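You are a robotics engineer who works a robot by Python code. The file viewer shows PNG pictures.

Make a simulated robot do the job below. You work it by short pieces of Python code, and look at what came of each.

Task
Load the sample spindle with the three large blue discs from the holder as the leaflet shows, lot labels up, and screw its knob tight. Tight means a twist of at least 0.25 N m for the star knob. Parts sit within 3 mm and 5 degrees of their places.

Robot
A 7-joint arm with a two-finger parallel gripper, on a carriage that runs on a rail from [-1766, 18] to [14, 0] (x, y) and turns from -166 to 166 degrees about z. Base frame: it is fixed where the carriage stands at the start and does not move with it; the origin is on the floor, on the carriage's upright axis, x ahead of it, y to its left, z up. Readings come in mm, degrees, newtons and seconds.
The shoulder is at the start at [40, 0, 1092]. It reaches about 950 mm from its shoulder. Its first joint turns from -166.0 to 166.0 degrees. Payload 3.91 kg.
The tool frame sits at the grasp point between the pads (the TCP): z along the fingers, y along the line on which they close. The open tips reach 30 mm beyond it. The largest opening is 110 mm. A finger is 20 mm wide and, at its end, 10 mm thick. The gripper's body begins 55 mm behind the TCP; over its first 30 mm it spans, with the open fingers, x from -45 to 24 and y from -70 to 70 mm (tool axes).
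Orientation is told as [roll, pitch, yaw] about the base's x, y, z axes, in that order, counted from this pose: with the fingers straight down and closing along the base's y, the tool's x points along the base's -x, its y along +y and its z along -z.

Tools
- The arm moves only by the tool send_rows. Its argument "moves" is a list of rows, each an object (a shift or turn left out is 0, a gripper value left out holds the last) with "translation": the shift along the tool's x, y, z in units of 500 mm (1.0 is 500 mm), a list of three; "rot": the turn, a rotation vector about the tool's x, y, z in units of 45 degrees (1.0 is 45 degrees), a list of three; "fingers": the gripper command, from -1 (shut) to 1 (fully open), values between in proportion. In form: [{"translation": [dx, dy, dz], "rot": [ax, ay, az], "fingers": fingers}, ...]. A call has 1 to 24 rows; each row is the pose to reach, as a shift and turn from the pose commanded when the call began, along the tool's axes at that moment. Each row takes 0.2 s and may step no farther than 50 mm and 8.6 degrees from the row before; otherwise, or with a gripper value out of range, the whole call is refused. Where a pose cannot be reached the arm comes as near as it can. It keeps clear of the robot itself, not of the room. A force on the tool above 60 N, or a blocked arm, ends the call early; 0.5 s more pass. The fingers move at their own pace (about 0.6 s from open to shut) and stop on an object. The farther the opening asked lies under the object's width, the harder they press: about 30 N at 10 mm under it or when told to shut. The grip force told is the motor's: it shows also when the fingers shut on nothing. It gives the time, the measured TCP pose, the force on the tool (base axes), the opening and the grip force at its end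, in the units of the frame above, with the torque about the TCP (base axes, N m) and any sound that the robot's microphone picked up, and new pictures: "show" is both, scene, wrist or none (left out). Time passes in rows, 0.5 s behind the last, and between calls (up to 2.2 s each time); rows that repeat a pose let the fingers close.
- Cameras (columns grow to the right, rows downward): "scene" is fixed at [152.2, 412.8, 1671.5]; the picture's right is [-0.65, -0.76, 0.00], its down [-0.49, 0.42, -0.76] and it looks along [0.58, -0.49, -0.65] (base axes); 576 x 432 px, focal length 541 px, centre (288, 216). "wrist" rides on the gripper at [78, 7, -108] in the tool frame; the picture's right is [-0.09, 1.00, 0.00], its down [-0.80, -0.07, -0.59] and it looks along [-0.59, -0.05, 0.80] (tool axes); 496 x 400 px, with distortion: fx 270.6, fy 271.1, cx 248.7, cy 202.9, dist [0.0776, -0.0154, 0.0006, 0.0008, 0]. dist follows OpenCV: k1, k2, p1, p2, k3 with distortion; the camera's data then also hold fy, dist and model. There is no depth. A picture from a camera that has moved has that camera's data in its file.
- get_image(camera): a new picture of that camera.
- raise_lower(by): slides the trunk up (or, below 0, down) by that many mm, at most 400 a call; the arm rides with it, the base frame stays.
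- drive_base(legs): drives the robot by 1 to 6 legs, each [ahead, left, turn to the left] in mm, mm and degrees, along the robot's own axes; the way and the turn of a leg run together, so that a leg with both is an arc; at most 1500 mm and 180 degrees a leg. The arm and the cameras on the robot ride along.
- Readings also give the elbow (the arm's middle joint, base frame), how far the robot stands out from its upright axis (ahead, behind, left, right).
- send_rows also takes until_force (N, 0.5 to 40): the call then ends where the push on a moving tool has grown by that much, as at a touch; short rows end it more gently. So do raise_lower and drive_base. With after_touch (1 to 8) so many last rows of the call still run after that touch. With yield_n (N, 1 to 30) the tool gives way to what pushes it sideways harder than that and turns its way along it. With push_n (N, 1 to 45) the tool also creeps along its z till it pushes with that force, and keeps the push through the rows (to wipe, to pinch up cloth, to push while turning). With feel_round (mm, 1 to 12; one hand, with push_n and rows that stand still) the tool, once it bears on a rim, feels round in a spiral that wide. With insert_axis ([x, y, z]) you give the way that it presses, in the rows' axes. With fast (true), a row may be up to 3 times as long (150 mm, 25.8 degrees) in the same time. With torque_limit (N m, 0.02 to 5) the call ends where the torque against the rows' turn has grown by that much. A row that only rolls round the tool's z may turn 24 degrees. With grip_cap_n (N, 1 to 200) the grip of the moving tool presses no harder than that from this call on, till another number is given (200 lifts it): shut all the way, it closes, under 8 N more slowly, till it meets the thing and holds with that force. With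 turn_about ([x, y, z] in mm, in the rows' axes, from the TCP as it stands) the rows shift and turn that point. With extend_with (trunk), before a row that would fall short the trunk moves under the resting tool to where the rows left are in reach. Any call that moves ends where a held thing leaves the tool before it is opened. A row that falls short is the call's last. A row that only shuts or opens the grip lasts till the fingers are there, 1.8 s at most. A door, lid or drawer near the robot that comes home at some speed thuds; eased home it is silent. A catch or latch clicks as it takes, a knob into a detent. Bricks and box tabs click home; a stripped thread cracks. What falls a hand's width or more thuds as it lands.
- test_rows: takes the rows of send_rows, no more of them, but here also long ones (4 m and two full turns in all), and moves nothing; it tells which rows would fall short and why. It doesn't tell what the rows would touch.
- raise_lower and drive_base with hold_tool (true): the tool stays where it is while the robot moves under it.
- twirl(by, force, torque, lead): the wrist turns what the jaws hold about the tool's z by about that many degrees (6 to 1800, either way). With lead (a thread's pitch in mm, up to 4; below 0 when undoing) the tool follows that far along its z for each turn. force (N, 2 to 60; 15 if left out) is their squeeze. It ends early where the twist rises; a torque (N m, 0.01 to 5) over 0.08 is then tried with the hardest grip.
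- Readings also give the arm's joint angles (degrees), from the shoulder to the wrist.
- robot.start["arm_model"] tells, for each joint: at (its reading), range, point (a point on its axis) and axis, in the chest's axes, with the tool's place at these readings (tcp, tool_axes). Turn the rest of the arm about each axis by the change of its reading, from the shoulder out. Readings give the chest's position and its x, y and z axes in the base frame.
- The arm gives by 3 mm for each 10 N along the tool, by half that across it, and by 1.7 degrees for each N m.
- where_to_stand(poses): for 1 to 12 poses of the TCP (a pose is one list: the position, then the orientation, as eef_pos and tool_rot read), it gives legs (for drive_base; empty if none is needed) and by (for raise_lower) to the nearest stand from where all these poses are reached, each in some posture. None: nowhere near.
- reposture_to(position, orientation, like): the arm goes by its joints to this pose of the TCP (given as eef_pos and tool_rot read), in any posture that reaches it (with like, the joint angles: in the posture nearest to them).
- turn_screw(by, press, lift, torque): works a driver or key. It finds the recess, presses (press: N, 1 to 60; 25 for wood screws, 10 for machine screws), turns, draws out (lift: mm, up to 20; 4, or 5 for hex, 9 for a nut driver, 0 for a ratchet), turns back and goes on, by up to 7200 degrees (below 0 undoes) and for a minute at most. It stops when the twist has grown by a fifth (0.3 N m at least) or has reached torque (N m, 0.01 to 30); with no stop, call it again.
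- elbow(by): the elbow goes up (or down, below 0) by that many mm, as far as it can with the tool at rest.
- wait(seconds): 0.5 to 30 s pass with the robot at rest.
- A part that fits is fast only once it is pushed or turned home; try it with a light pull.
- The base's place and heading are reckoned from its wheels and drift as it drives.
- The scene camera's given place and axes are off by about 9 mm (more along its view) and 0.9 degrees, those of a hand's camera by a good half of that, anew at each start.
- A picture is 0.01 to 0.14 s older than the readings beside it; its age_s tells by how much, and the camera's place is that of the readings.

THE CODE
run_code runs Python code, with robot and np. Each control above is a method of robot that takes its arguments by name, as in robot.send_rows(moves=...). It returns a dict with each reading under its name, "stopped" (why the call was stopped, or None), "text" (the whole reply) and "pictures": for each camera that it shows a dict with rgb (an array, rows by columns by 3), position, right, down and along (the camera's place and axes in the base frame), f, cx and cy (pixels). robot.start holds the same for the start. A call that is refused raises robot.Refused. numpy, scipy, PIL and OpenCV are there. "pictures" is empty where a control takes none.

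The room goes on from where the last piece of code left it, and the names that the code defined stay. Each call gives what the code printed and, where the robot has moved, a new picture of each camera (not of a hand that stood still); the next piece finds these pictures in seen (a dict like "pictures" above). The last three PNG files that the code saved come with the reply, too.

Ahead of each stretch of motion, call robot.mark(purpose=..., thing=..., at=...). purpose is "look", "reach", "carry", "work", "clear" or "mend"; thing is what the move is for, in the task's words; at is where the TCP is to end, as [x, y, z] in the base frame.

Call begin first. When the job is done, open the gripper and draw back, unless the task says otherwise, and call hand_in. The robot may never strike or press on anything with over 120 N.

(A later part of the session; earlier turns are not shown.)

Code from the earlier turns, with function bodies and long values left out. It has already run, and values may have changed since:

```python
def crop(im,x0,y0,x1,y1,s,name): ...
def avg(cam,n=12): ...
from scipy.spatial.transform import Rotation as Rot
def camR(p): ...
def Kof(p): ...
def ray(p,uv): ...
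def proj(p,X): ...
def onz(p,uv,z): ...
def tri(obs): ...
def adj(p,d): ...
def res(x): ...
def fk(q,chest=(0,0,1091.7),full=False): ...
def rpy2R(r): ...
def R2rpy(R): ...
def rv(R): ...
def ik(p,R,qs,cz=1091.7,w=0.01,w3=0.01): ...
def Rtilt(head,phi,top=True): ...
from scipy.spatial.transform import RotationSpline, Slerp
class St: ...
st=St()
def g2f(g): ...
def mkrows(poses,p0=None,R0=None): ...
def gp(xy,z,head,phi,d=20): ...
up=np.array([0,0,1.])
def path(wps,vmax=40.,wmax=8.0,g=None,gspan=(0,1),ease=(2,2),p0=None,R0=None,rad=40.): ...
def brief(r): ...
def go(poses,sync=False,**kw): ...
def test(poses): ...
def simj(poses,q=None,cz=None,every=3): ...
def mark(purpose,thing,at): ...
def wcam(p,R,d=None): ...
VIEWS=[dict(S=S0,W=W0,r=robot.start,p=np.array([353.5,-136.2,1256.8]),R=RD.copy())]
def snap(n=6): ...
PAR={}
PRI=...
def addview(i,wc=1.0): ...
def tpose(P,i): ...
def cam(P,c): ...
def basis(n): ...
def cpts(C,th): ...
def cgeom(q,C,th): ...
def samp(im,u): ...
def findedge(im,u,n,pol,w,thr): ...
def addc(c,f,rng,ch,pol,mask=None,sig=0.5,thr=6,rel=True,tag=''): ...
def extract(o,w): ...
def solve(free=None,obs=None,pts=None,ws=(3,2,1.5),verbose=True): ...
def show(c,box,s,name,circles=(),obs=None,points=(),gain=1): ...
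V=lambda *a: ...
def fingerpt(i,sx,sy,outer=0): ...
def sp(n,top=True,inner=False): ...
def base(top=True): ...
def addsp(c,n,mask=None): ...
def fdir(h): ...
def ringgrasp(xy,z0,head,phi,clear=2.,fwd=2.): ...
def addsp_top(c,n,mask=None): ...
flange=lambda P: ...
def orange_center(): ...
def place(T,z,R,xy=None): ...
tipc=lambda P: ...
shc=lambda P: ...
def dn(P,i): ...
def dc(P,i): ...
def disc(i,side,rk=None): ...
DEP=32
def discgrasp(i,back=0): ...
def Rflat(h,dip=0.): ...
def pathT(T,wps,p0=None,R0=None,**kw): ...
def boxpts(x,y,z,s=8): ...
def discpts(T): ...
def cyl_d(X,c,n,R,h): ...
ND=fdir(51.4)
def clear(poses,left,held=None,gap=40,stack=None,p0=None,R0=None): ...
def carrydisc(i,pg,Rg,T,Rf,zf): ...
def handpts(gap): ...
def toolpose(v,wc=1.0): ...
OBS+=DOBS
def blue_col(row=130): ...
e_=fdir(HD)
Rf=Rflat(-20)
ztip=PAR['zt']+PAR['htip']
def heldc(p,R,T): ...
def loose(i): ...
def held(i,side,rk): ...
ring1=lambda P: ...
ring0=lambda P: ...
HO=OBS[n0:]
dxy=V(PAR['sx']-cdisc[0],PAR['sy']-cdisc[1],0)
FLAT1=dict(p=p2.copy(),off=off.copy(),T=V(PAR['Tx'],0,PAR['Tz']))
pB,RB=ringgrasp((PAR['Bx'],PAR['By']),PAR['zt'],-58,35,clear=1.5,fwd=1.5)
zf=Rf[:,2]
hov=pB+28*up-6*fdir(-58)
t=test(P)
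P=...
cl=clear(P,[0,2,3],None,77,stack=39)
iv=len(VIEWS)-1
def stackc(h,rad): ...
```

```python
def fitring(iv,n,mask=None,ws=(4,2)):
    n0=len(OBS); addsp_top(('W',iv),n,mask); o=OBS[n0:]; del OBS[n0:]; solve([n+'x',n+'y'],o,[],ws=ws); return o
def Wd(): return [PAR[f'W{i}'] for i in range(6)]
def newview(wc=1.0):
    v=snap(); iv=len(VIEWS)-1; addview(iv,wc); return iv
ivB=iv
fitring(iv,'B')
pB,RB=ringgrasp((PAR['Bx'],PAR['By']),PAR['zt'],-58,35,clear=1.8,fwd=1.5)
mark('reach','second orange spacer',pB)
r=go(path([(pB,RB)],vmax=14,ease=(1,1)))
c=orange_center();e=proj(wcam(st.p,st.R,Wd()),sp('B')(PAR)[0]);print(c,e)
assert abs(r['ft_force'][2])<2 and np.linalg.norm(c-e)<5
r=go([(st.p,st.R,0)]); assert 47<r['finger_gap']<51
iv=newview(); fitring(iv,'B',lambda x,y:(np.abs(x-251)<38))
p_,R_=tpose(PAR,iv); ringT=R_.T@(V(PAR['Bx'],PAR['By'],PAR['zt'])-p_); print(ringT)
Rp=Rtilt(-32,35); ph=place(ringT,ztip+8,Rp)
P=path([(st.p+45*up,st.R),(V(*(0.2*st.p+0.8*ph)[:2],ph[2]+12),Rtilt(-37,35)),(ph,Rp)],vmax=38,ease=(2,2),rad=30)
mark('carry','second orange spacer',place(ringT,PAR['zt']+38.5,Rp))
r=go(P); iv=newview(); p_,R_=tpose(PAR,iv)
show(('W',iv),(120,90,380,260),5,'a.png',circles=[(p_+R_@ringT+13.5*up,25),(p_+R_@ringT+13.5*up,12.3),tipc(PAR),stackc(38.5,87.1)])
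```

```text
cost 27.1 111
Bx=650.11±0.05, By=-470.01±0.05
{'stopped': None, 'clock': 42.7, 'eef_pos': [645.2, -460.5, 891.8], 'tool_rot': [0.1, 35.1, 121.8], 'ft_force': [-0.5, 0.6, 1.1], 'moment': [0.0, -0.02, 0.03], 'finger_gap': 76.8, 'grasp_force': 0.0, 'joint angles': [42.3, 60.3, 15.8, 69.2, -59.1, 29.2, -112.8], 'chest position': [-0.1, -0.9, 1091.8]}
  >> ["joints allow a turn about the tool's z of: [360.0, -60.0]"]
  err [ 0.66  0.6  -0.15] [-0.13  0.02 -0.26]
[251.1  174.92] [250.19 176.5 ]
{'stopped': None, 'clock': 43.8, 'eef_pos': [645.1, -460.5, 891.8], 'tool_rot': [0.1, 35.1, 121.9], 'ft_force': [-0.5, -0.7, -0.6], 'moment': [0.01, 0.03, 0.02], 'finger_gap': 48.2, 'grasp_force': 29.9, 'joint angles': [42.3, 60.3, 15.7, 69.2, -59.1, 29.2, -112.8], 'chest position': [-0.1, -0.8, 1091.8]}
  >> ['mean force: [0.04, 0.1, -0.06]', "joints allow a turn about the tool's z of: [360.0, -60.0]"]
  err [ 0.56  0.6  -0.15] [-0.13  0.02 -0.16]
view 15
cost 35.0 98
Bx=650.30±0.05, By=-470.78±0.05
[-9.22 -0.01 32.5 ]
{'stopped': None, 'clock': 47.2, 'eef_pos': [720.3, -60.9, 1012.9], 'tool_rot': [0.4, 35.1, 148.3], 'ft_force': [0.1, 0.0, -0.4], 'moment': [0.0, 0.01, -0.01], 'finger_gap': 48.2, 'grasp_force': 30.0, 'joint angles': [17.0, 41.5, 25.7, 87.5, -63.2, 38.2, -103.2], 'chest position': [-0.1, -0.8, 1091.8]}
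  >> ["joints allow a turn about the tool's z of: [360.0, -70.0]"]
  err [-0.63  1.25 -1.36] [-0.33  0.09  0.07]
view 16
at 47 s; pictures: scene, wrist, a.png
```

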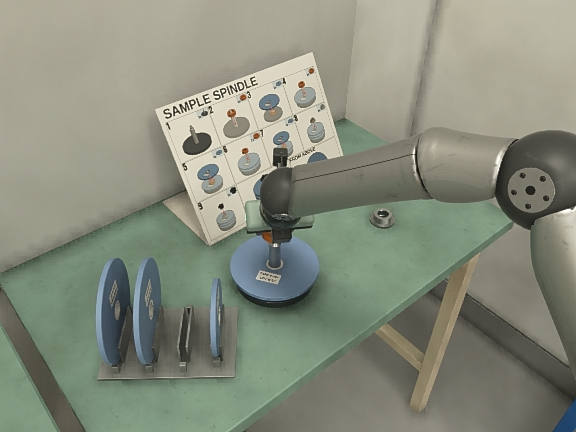

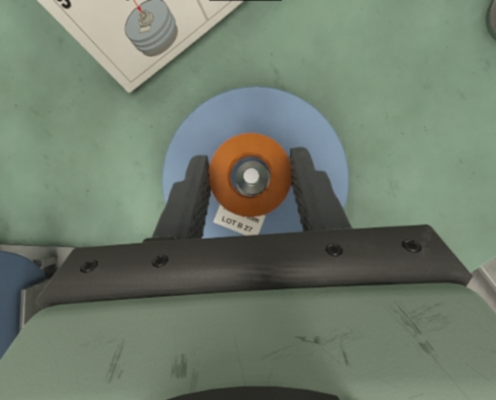

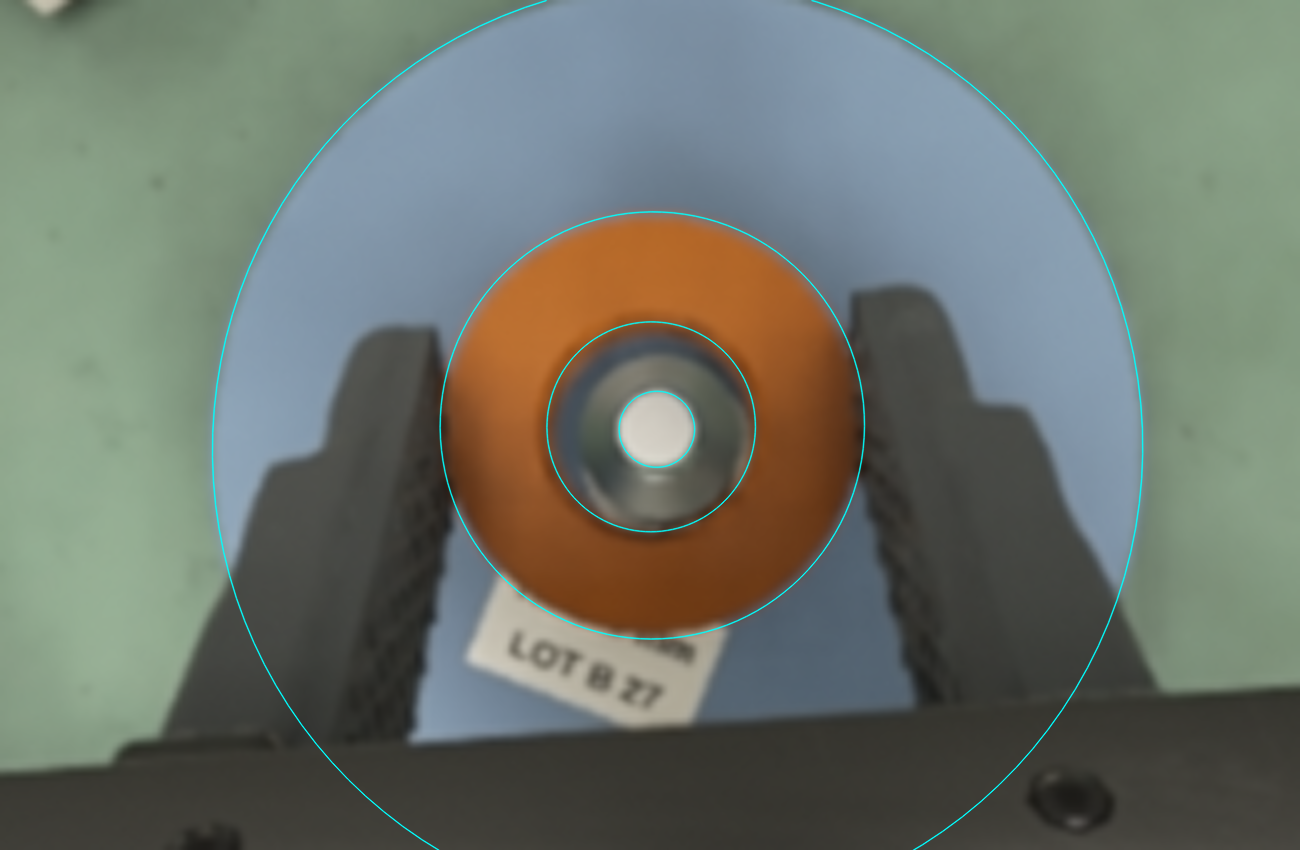

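```python
print(p_+R_@ringT)
zs=PAR['zt']+38.5
corr=V(0.3,-0.3,0)
mark('carry','second orange spacer',place(ringT,zs,Rp))
r=go(path([(place(ringT,ztip-2,Rp)+corr,Rp),(place(ringT,zs-1.2,Rp)+corr,Rp)],vmax=5.0,ease=(0,1),rad=3),until_force=9)
iv=newview(0);p_,R_=tpose(PAR,iv);print(p_+R_@ringT,zs)
show(('W',iv),(100,30,400,260),4,'a.png',circles=[stackc(52.5,25),tipc(PAR),stackc(38.5,87.1)])
```

```text
[729.49 -67.32 981.07]
{'stopped': None, 'clock': 51.0, 'eef_pos': [720.3, -61.3, 933.1], 'tool_rot': [0.1, 35.3, 148.0], 'ft_force': [0.5, 0.3, 7.0], 'moment': [0.01, -0.02, -0.03], 'finger_gap': 48.2, 'grasp_force': 30.1, 'joint angles': [12.4, 47.6, 18.6, 89.0, -71.9, 31.3, -91.7], 'chest position': [-0.5, -0.8, 1092.0]}
  >> ["joints allow a turn about the tool's z of: [360.0, -80.0]"]
  err [-0.93  1.15  4.05] [-0.23 -0.21 -0.06]
view 17
[730.41 -67.32 901.03] 898.3395300024199
at 51 s; pictures: scene, wrist, a.png
```

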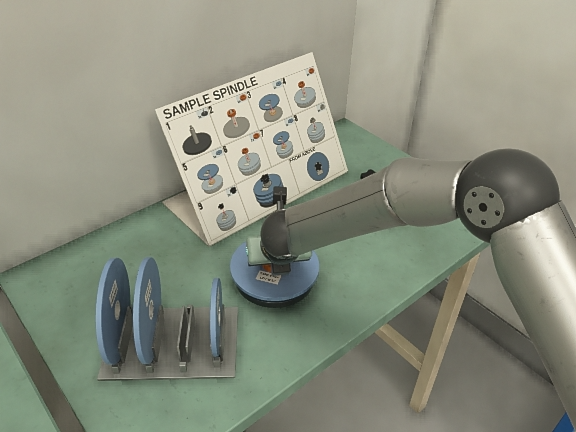

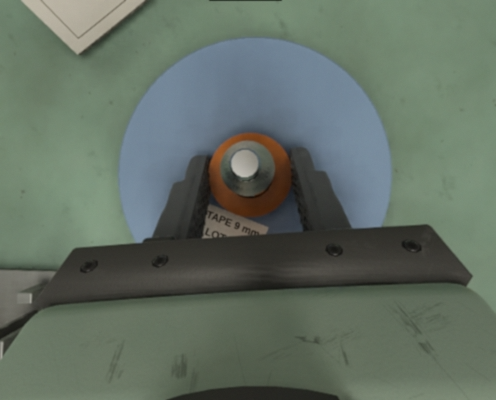

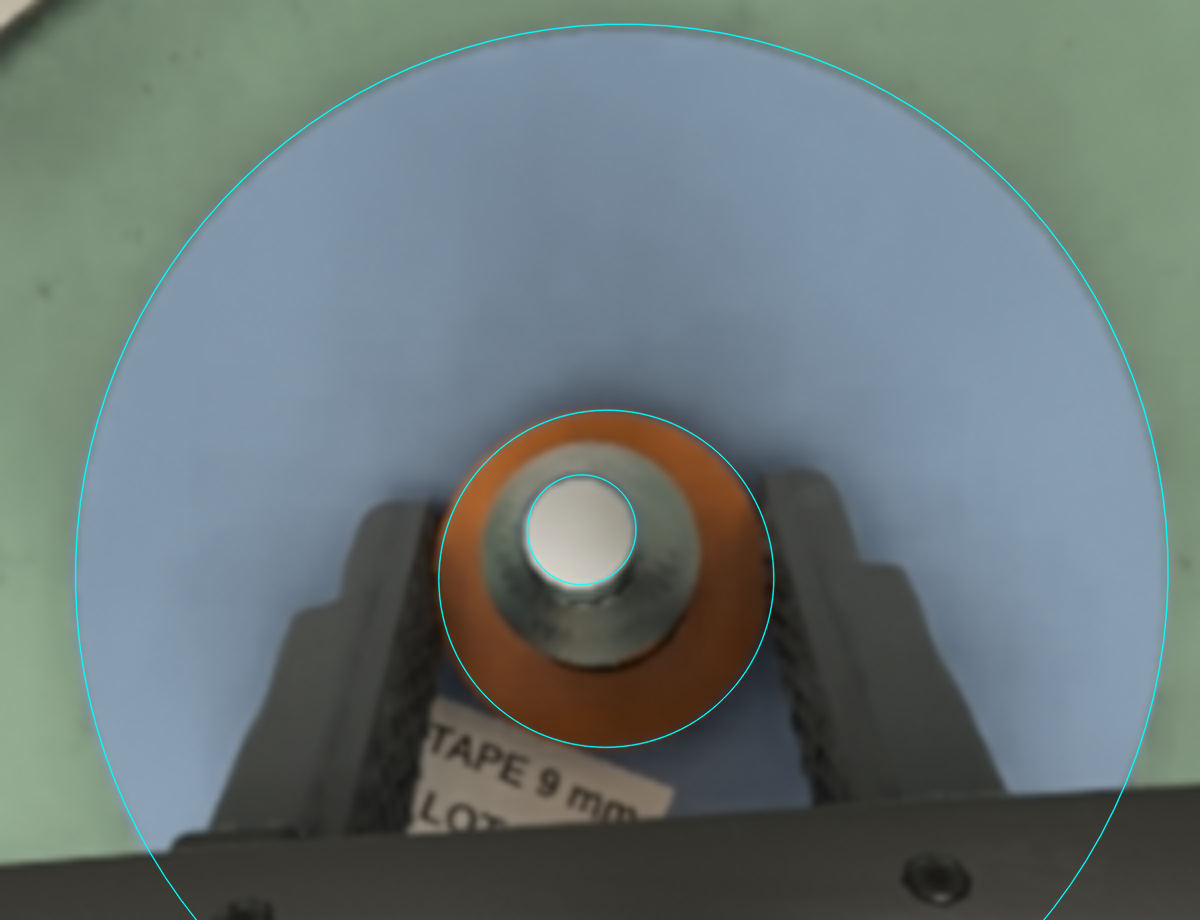

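```python
ph,Rg=discgrasp(2,DEP+24);pg,_=discgrasp(2)
mark('clear','second orange spacer',st.p+20*up)
r=go([(st.p+1.5*up,st.R,64),(st.p+2*up,st.R,64),(st.p+8*up,st.R,64),(st.p+20*up-3*fdir(-32),st.R,64)])
Pa=path([(V(682,-25,1040),st.R),(ph-65*ND+4*up,Rg),(ph,Rg)],vmax=38,ease=(1,2),rad=45,g=44,gspan=(0.35,1))
cl=clear(Pa,[0,2,3],gap=64);print(cl);t=test(Pa+[(pg,Rg)]);print(t)
assert min(x[0] for x in cl.values())>14 and t.startswith('every')
mark('reach','second large blue disc',pg)
r=go(Pa); iv=newview()
show(('W',iv),(0,0,496,260),3,'a.png',circles=[disc(i,s_)(PAR) for i in (2,3) for s_ in (-1,1)])
```

```text
{'stopped': None, 'clock': 52.3, 'eef_pos': [717.6, -60.9, 948.3], 'tool_rot': [0.0, 34.9, 148.0], 'ft_force': [-0.8, 0.3, -0.6], 'moment': [0.0, 0.04, 0.01], 'finger_gap': 64.2, 'grasp_force': 0.0, 'joint angles': [13.6, 46.0, 20.2, 89.3, -69.3, 32.6, -94.7], 'chest position': [0.1, -0.8, 1091.8]}
  >> ["joints allow a turn about the tool's z of: [360.0, -80.0]"]
  err [-1.09 -0.04 -0.75] [0.05 0.08 0.  ]
{'D0': (31.5, 5), 'D2': (24.8, 10), 'D3': (30.4, 11), 'table': (66.1, 0), 'shaft': (16.7, 1), 'leaflet': (123.6, 0)}
every row is in reach
{'stopped': None, 'clock': 55.1, 'eef_pos': [686.5, 238.4, 1074.1], 'tool_rot': [0.0, 30.2, 141.4], 'ft_force': [0.5, 0.7, 0.0], 'moment': [-0.01, 0.03, 0.02], 'finger_gap': 44.3, 'grasp_force': 0.0, 'joint angles': [-11.9, 47.4, 30.9, 65.8, -55.1, 70.0, -89.6], 'chest position': [-0.2, -0.9, 1091.9]}
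  >> ["joints allow a turn about the tool's z of: [310.0, -80.0]"]
  err [-2.5   0.08  1.12] [-0.12 -0.16  0.  ]
view 18
at 55 s; pictures: scene, wrist, a.png
```

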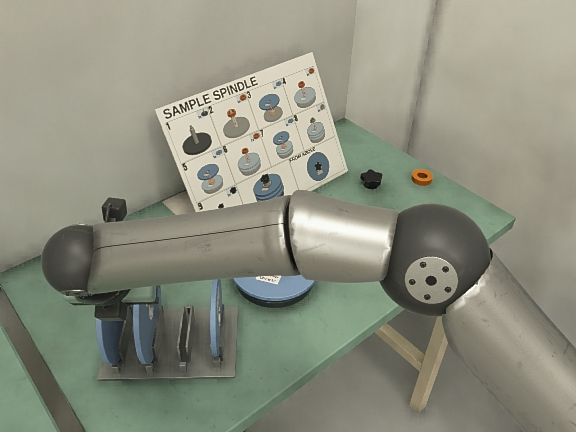

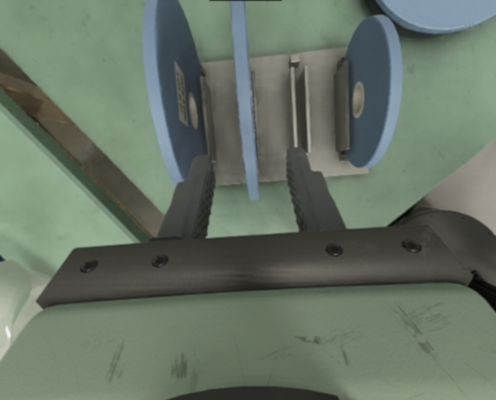

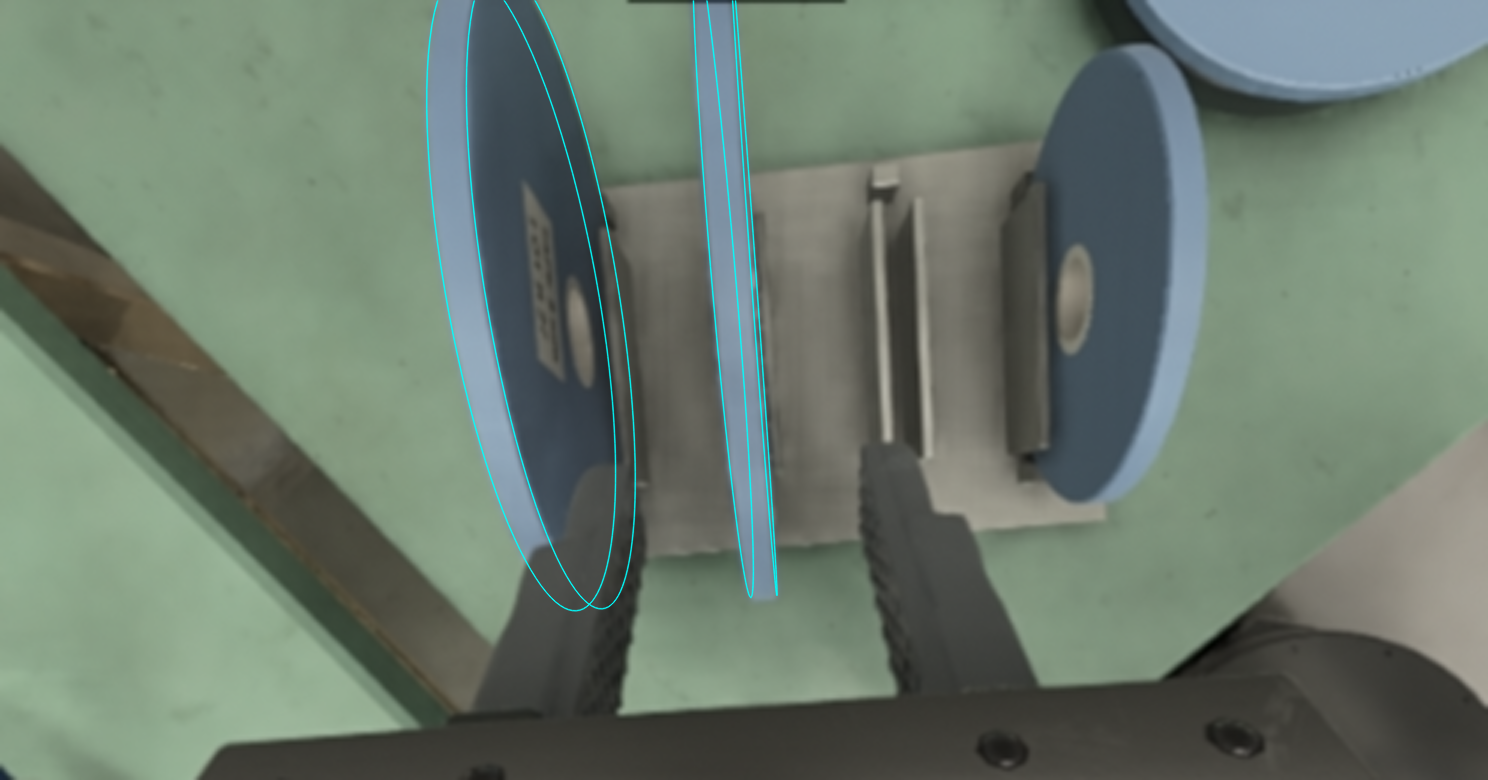

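```python
def take_disc(i,left,name):
    global Tn
    pg,Rg=discgrasp(i); pg=pg+0.3*ND
    mark('reach',name,pg)
    r=go(path([(pg,Rg)],vmax=20,ease=(1,2),g=30,gspan=(0.6,1)))
    b=blue_col();print(b.mean(),len(b))
    assert np.linalg.norm(r['ft_force'])<3 and len(b)>8 and abs(b.mean()-245)<5
    r=go([(st.p,st.R,0)]); assert 7<r['finger_gap']<10
    iv=newview();p_,R_=tpose(PAR,iv);Tn=R_.T@(dc(PAR,i)-p_);print(Tn);Tn[1]=0
def carry_path(T):
    c=st.p+st.R@T;sl=Slerp([0,1],Rot.from_matrix([st.R,Rf]));S_=V(PAR['sx'],PAR['sy'],ztip+16)+dxy
    c1=c+75*up-10*e_;c2=c+160*up-40*e_-14*ND;c3=V(*(0.15*c2+0.85*S_)[:2],S_[2]+52)
    return pathT(T,[(c1,st.R),(c2,sl(0.08).as_matrix()),(c3,sl(0.9).as_matrix()),(S_,Rf)],vmax=32,wmax=7.5,ease=(3,2),rad=30)
take_disc(2,[0,3],'second large blue disc')
Pc=carry_path(Tn);cl=clear(Pc,[0,3],discpts(Tn),8);print(len(Pc),cl);t=test(Pc);print(t);cl.pop('table')
assert min(x[0] for x in cl.values())>15 and t.startswith('every')
mark('carry','second large blue disc',FLAT1['p'])
r=go(Pc); iv=newview(); loose(iv)
for k in range(6): PAR[f'v{iv}_{k}']=PAR[f'v11_{k}']
p_,R_=tpose(PAR,iv)
show(('S',iv),(215,190,335,310),9,'a.png',circles=heldc(p_,R_,Tn))
show(('W',iv),(0,0,300,260),4,'b.png',circles=[tipc(PAR),shc(PAR),stackc(38.5,87.1),stackc(38.5,25),stackc(52.5,25)])
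```

```text
{'stopped': None, 'clock': 56.3, 'eef_pos': [710.0, 221.7, 1023.4], 'tool_rot': [0.1, 30.3, 141.4], 'ft_force': [0.5, -0.3, 0.3], 'moment': [-0.01, 0.01, 0.01], 'finger_gap': 30.2, 'grasp_force': 0.0, 'joint angles': [-11.0, 51.8, 28.9, 65.1, -56.7, 65.6, -89.3], 'chest position': [0.0, -0.8, 1091.9]}
  >> ["joints allow a turn about the tool's z of: [310.0, -80.0]"]
  err [-1.07  0.61 -1.08] [-0.25 -0.18 -0.05]
244.5 19
{'stopped': None, 'clock': 56.9, 'eef_pos': [709.9, 221.8, 1023.8], 'tool_rot': [0.0, 30.3, 141.4], 'ft_force': [-0.2, 0.0, -0.2], 'moment': [-0.01, -0.04, 0.03], 'finger_gap': 8.8, 'grasp_force': 30.1, 'joint angles': [-11.0, 51.8, 28.9, 65.1, -56.7, 65.6, -89.3], 'chest position': [-0.1, -0.8, 1091.9]}
  >> ['mean force: [0.08, 0.07, 0.2]', "joints allow a turn about the tool's z of: [310.0, -80.0]"]
  err [-1.17  0.71 -0.68] [-0.19 -0.23  0.  ]
view 19
[ 0.73  0.14 86.05]
23 {'D0': (15.4, 10), 'D3': (32.2, 0), 'table': (7.3, 0), 'shaft': (19.3, 22), 'leaflet': (68.2, 0)}
every row is in reach
{'stopped': None, 'clock': 61.9, 'eef_pos': [651.2, -41.1, 988.9], 'tool_rot': [90.1, 0.2, -110.2], 'ft_force': [0.5, -0.5, -1.3], 'moment': [0.05, 0.14, 0.01], 'finger_gap': 8.8, 'grasp_force': 30.4, 'joint angles': [-4.5, 45.6, -0.5, 120.7, -155.1, 77.3, -95.3], 'chest position': [-0.4, 0.6, 1090.5]}
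  >> ["joints allow a turn about the tool's z of: [290.0, -170.0]"]
  err [-0.52 -1.39 -1.44] [ 0.15 -0.16 -0.2 ]
view 20
at 62 s; pictures: scene, wrist, a.png, b.png
```

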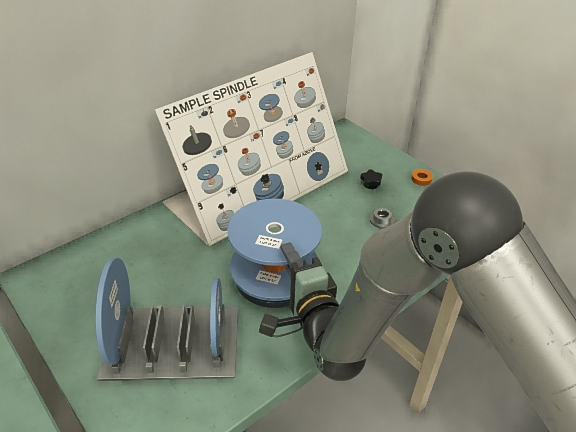

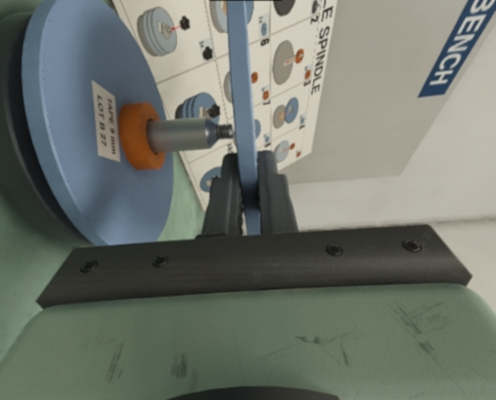

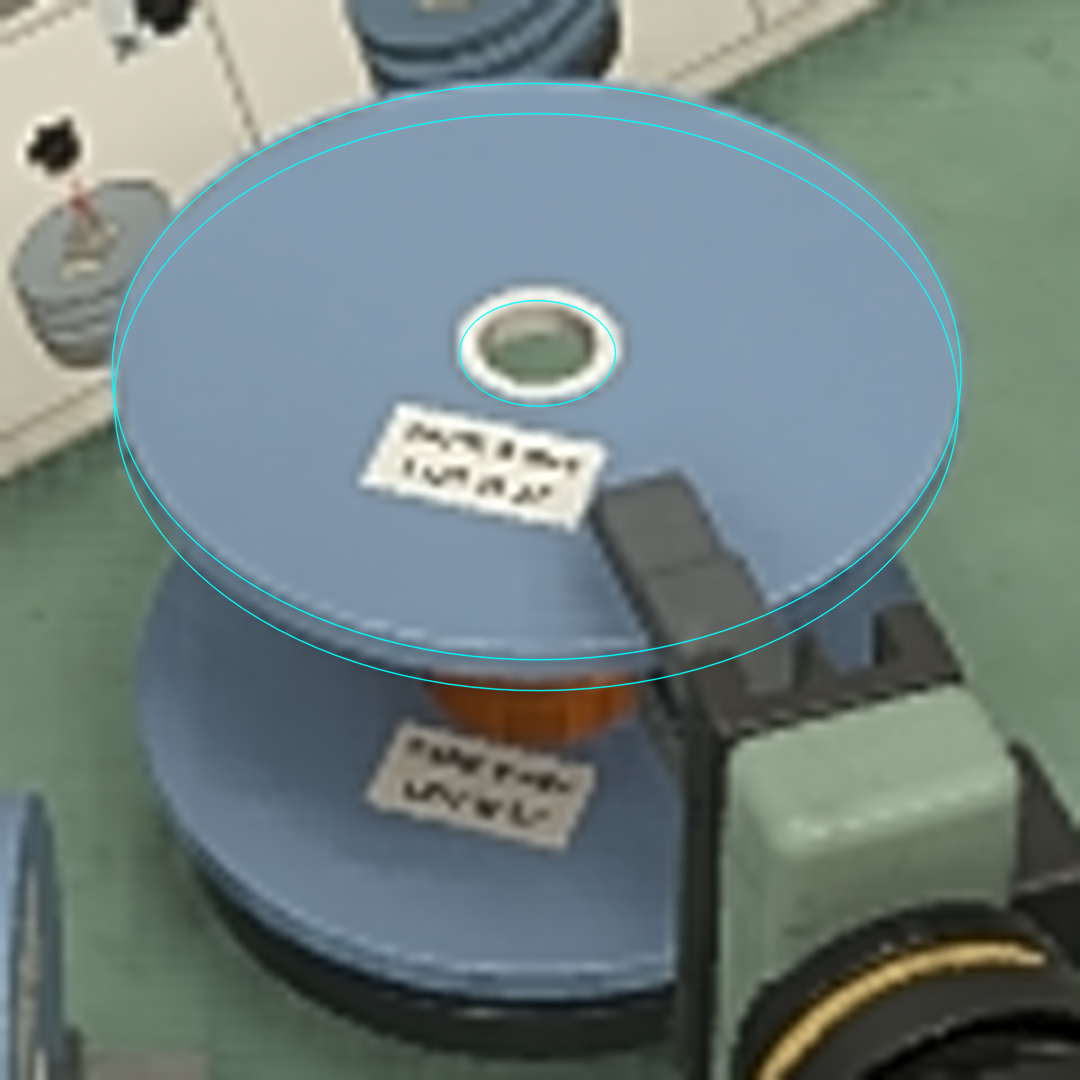

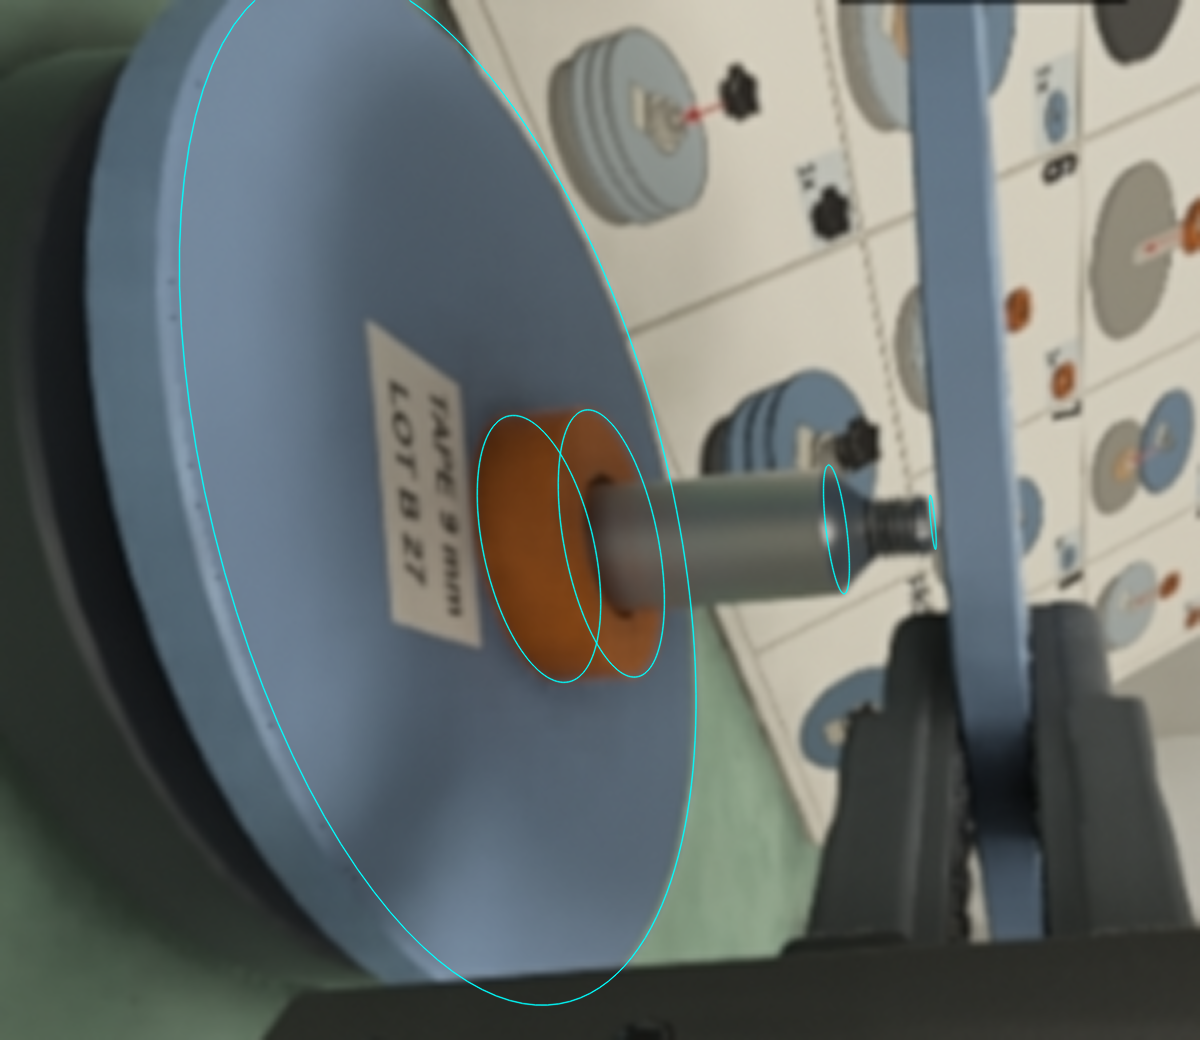

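```python
def fit_held(iv,htop,T):
    global HO
    PAR.update(Tx=T[0],Tz=T[2]);PRI.update(Tx=(T[0],1.5),Tz=(T[2],1.2))
    W=('W',iv);Sx=('S',iv);n0=len(OBS)
    cc=lambda h,rad:(lambda P:stackc(h,rad))
    addc(W,cc(htop,87.1),(75,285),'bl',-1,lambda x,y:((y<100)|(y>175))&(y<236))
    addc(W,cc(htop+14,25),(90,270),'or',-1,lambda x,y:(y<116)|(y>156));addc(W,cc(htop,25),(-75,75),'or',-1)
    addc(Sx,held(iv,1,'Rd'),(90,270),'bl',-1,lambda x,y:(x<250)|(x>286));addc(Sx,held(iv,1,'rhub'),(0,360),'r',-1)
    HO=OBS[n0:];del OBS[n0:]
    for k in range(6): PRI[f'v{iv}_{k}']=(PAR[f'v11_{k}'],[1,1,1.2,.15,.15,.15][k])
    solve([f'v{iv}_{k}' for k in range(6)]+['Tx','Tz'],HO,[],ws=(3,2))
    p_,R_=tpose(PAR,iv);c=held(iv,0,'Rd')(PAR)[0];print('off',p_-st.p,rv(R_@st.R.T),'disc',c-[PAR['sx'],PAR['sy'],ztip])
    show(Sx,(215,190,335,310),9,'a.png',obs=HO);show(W,(0,0,300,260),4,'b.png',obs=HO,circles=[tipc(PAR),shc(PAR)])
    return p_-st.p,V(PAR['sx']-c[0],PAR['sy']-c[1],0)
off,d2=fit_held(iv,38.5,Tn)
```

```text
cost 10.4 129
Tx=0.00±0.26, Tz=87.77±0.36
off [-3.63  0.88 -3.29] [ 0.13 -0.37  0.  ] disc [ 0.23 -0.82 13.17]
at 62 s; pictures: a.png, b.png
```

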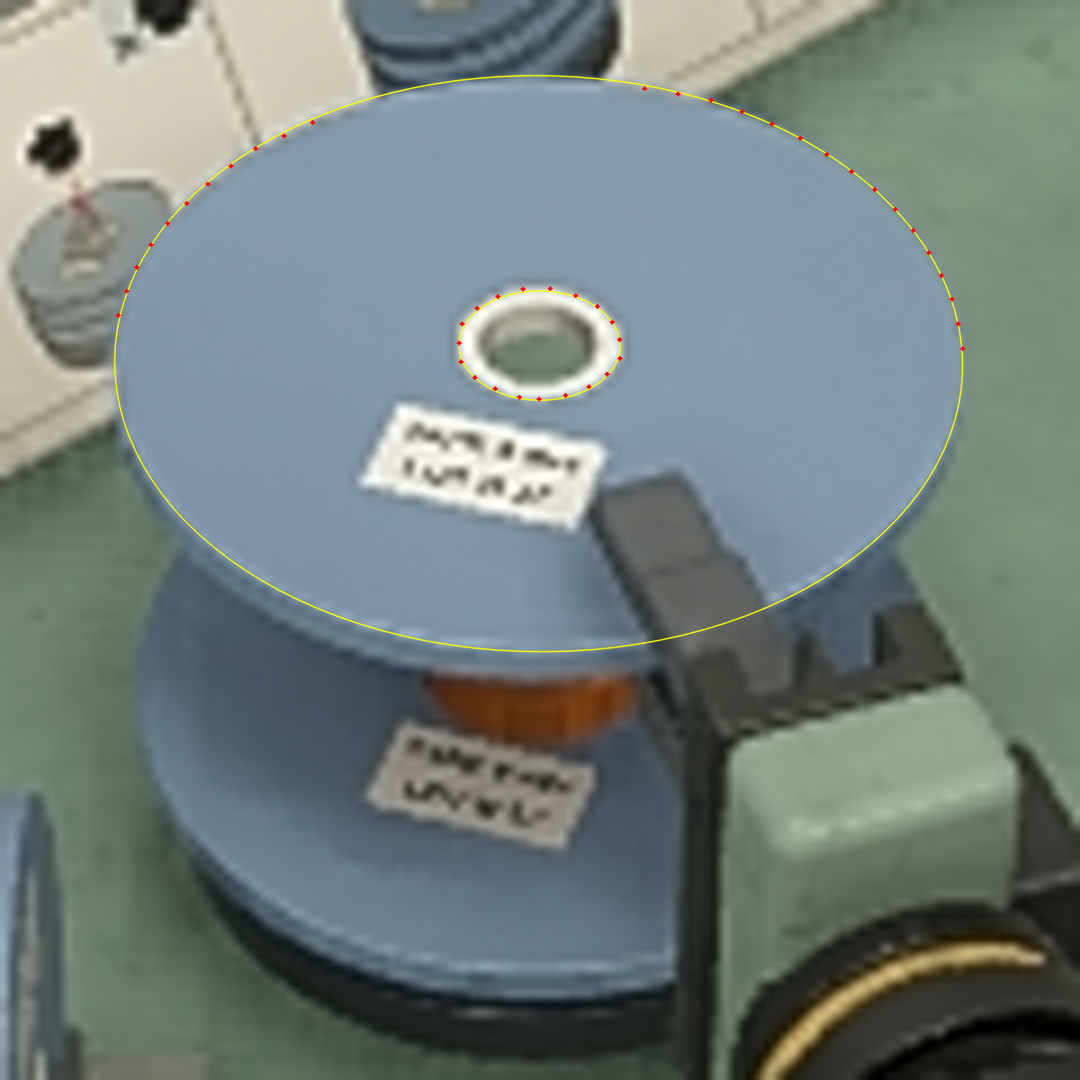

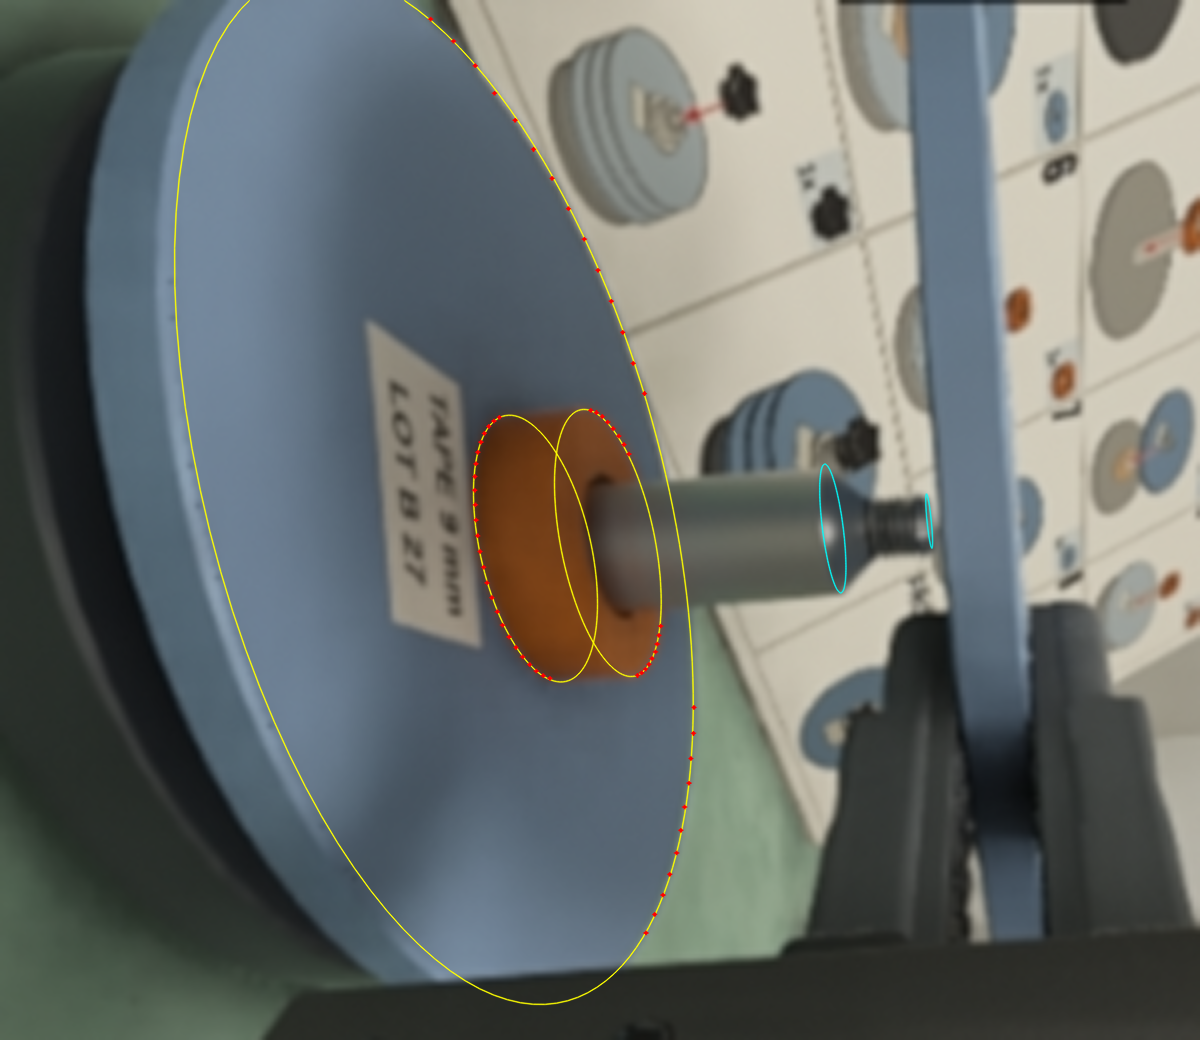

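```python
p1=st.p+0.7*d2-12*up;p2=p1.copy();p2[2]=PAR['zt']+66-off[2]
mark('carry','second large blue disc',p2)
r=go(path([(p1,Rf),(p2,Rf)],vmax=5,ease=(0,1),rad=3),until_force=7)
assert not r['stopped'] and r['ft_force'][2]<1
r=go([(p2,Rf,14),(p2,Rf,20),(p2,Rf,25),(p2-5*zf,Rf,30.5)])
v=snap();crop(v['W']['rgb'],100,0,350,260,4,'b.png')
assert np.linalg.norm(r['ft_force'])<2.5
mark('clear','second large blue disc',p2-52*zf)
r=go(path([(p2-52*zf,Rf)],vmax=22,ease=(2,0)))
iv=newview()
for k in range(6): PAR[f'v{iv}_{k}']=PAR[f'v20_{k}']
show(('S',iv),(220,205,330,320),9,'a.png',circles=[stackc(61.5,87.1),stackc(52.5,87.1),stackc(0,79.3)])
```

```text
{'stopped': None, 'clock': 65.0, 'eef_pos': [650.8, -40.0, 927.9], 'tool_rot': [90.1, 0.3, -110.3], 'ft_force': [-0.1, -1.0, -2.8], 'moment': [0.06, 0.15, -0.12], 'finger_gap': 8.8, 'grasp_force': 29.9, 'joint angles': [-4.5, 54.8, -0.1, 117.2, -155.0, 82.7, -93.2], 'chest position': [-0.3, 0.3, 1090.5]}
  >> ["joints allow a turn about the tool's z of: [280.0, -170.0]"]
  err [-0.76 -0.87 -1.23] [ 0.25 -0.2  -0.3 ]
{'stopped': None, 'clock': 66.7, 'eef_pos': [647.0, -36.9, 929.5], 'tool_rot': [89.8, 0.1, -110.0], 'ft_force': [1.1, -1.1, 1.2], 'moment': [-0.01, -0.01, 0.01], 'finger_gap': 30.8, 'grasp_force': 0.1, 'joint angles': [-4.7, 54.4, -0.2, 118.2, -155.4, 83.0, -92.8], 'chest position': [-0.4, 0.6, 1090.5]}
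  >> ["joints allow a turn about the tool's z of: [280.0, -170.0]"]
  err [0.14 0.52 0.37] [0.16 0.15 0.  ]
view 21
{'stopped': None, 'clock': 68.0, 'eef_pos': [602.4, -20.2, 927.7], 'tool_rot': [89.8, 0.1, -110.0], 'ft_force': [0.9, 1.0, 0.7], 'moment': [-0.01, -0.01, -0.02], 'finger_gap': 30.8, 'grasp_force': 0.2, 'joint angles': [-7.0, 53.3, 0.5, 125.6, -152.8, 89.0, -90.8], 'chest position': [-0.4, 0.6, 1090.5]}
  >> ["joints allow a turn about the tool's z of: [280.0, -170.0]"]
  err [-0.3   1.15 -1.43] [0.16 0.15 0.  ]
view 22
at 68 s; pictures: scene, wrist, b.png, a.png
```

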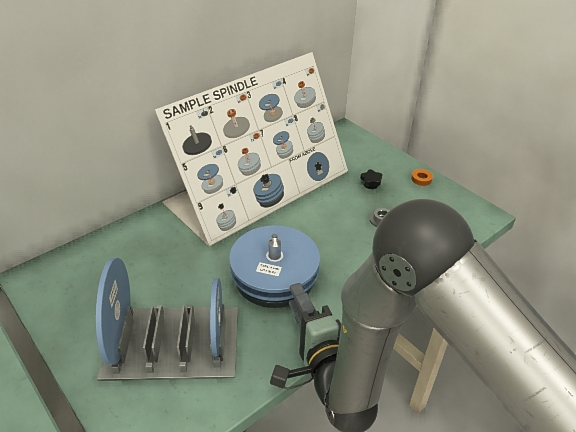

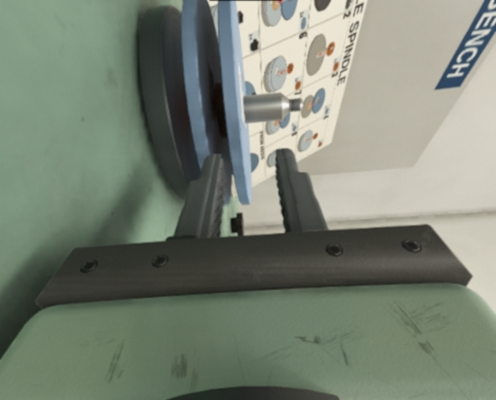

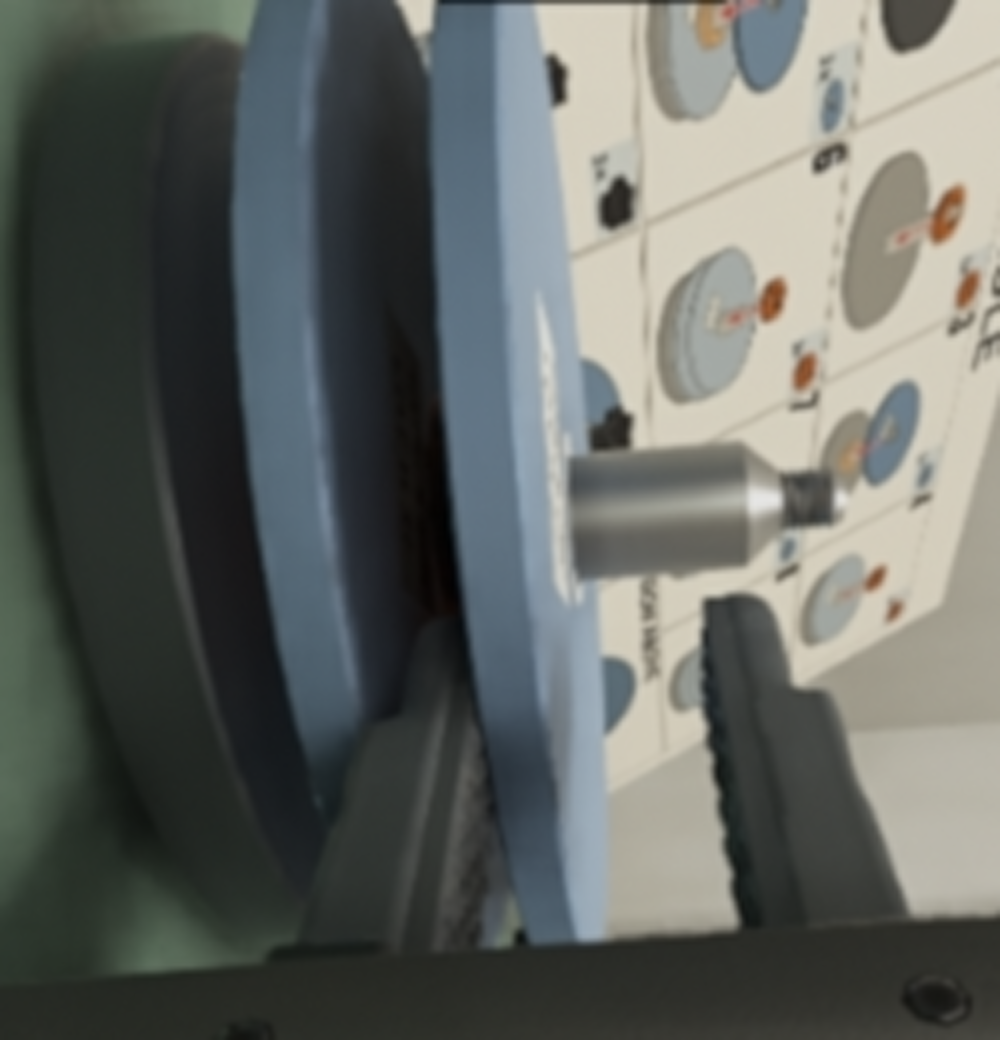

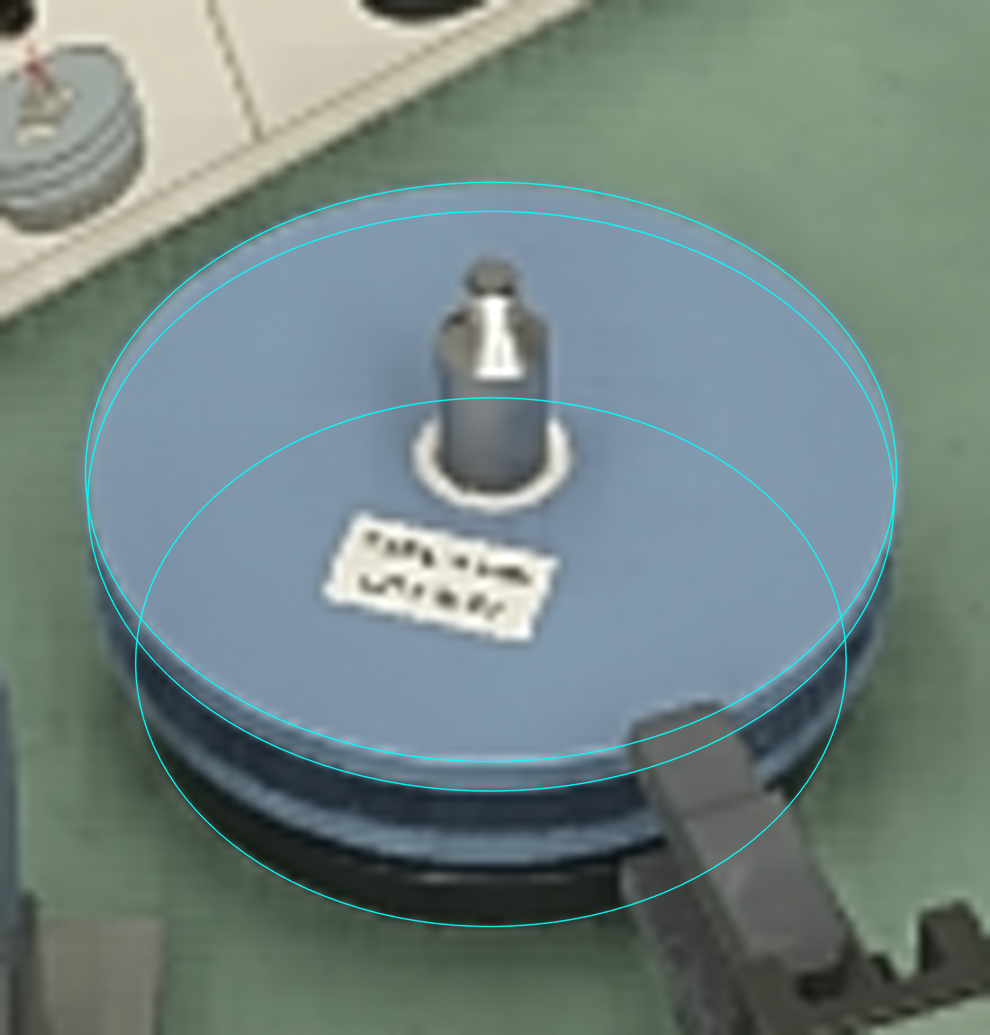

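```python
n0=len(OBS);addc(('W',ivB),sp('C'),(-70,70),'r',-1);addc(('W',ivB),sp('C',False),(-70,70),'or',-1);o=OBS[n0:];del OBS[n0:];solve(['Cx','Cy'],o,[],ws=(4,2))
for hd in (-45,-48,-52):
  for phi in (48,52,55,58):
    p,R=ringgrasp((PAR['Cx'],PAR['Cy']),PAR['zt'],hd,phi,1.8,-1)
    q,e=ik(p,R,V(38,80,10,35,-50,25,-130),w=0.003);print(hd,phi,q.round(0),round(e,1))
pC,RC=ringgrasp((PAR['Cx'],PAR['Cy']),PAR['zt'],-48,54,1.8,-1)
hov=pC+26*up-14*fdir(-48)
sl=Slerp([0,1],Rot.from_matrix([Rf,Rtilt(-55,48)]))
P=path([(V(572,-110,1015),sl(0.3).as_matrix()),(V(660,-420,985),sl(0.95).as_matrix()),(hov,RC)],vmax=38,wmax=8,ease=(1,3),rad=40,g=76,gspan=(0.3,1))
print(len(P),clear(P,[0,3],None,31,stack=62),test(P+[(pC,RC)]));q=simj(P+[(pC,RC)],every=2)
```

```text
cost 2.9 41
Cx=748.59±0.09, Cy=-555.65±0.08
-45 48 [  38.   82.    5.   26.  -23.   25. -158.] 0.0
-45 52 [  38.   79.    4.   35.  -34.   16. -145.] 0.0
-45 55 [  37.   78.    2.   40.  -46.   11. -131.] 0.0
-45 58 [  35.   77.   -4.   43.  -64.    6. -107.] 0.0
-48 48 [  37.   83.    4.   24.  -26.   27. -152.] 0.0
-48 52 [  37.   80.    3.   34.  -38.   18. -138.] 0.0
-48 55 [  36.   78.    1.   39.  -50.   14. -124.] 0.0
-48 58 [  34.   77.   -3.   42.  -69.   10. -102.] 0.0
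-52 48 [  36.   86.    3.   19.  -29.   31. -146.] 0.0
-52 52 [  35.   81.    2.   31.  -42.   22. -131.] 0.0
-52 55 [  35.   79.   -0.   36.  -54.   18. -118.] 0.0
-52 58 [  34.   78.   -2.   40.  -69.   15. -100.] 0.0
20 {'D0': (75.4, 0), 'D3': (235.4, 0), 'table': (15.6, 0), 'shaft': (92.4, 0), 'leaflet': (89.0, 19), 'stack': (17.5, 0)} every row is in reach
0 [599. -31. 939.] [  -6.   51.    1.  126. -151.   88.  -89.] dq 2.0 e 0.0
2 [585. -72. 978.] [  -1.   44.    5.  130. -146.   84.  -80.] dq 4.0 e 0.0
4 [ 577. -116. 1010.] [   5.   37.    6.  131. -141.   76.  -73.] dq 4.0 e 0.0
6 [ 591. -179. 1008.] [  12.   36.    7.  125. -138.   66.  -65.] dq 5.0 e 0.0
8 [ 610. -244. 1002.] [  18.   37.    7.  117. -135.   55.  -60.] dq 6.0 e 0.0
10 [ 628. -309.  996.] [  24.   39.    7.  107. -127.   42.  -59.] dq 6.0 e 0.0
12 [ 647. -374.  989.] [  29.   43.    6.   94. -112.   30.  -65.] dq 9.0 e 0.0
14 [ 670. -436.  974.] [ 36.  51.   9.  80. -93.  24. -82.] dq 7.0 e 0.0
16 [ 703. -491.  940.] [ 39.  62.  11.  64. -88.  20. -92.] dq 8.0 e 0.0
18 [ 723. -525.  918.] [  42.   71.   17.   50.  -81.   19. -106.] dq 7.0 e 0.0
20 [ 737. -543.  887.] [  42.   80.   22.   37.  -75.   21. -119.] dq 10.0 e 0.0
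at 68 s; pictures: scene, wrist
```

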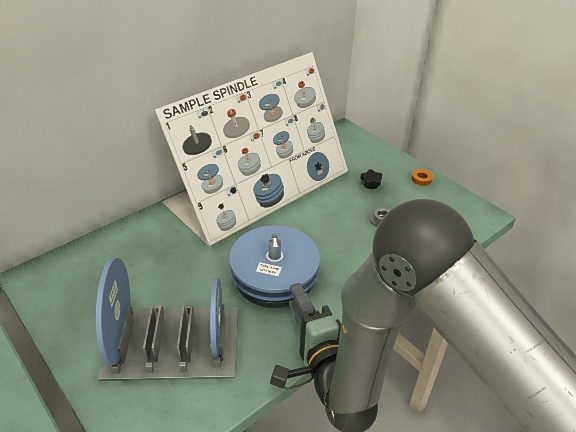

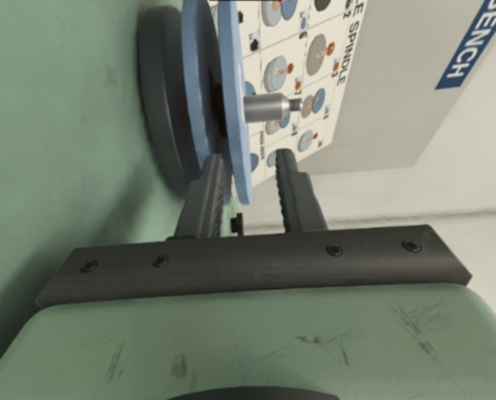

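```python
pC,RC=ringgrasp((PAR['Cx'],PAR['Cy']),PAR['zt'],-50,52,1.8,-1)
hov=pC+26*up-14*fdir(-50)
sl=Slerp([0,1],Rot.from_matrix([Rf,Rtilt(-55,48)]))
P=path([(V(572,-110,1015),sl(0.3).as_matrix()),(V(660,-420,985),sl(0.95).as_matrix()),(hov,RC)],vmax=38,wmax=8,ease=(1,3),rad=40,g=76,gspan=(0.3,1))
mark('reach','third orange spacer',pC)
r=go(P); iv=newview(); ivC=iv
show(('W',iv),(0,0,496,260),3,'a.png',circles=[sp('C')(PAR),sp('C',True,True)(PAR),sp('C',False)(PAR)])
```

```text
{'stopped': None, 'clock': 72.5, 'eef_pos': [731.0, -529.8, 914.2], 'tool_rot': [0.0, 52.0, 130.0], 'ft_force': [0.1, 0.3, 0.4], 'moment': [0.01, -0.01, -0.04], 'finger_gap': 76.1, 'grasp_force': 0.0, 'joint angles': [42.4, 74.6, 21.9, 43.0, -74.3, 24.4, -116.4], 'chest position': [-0.8, 0.6, 1092.6]}
  >> ["joints allow a turn about the tool's z of: [360.0, -50.0]"]
  err [2.   2.5  0.21] [-0.  0. -0.]
view 23
at 73 s; pictures: scene, wrist, a.png
```

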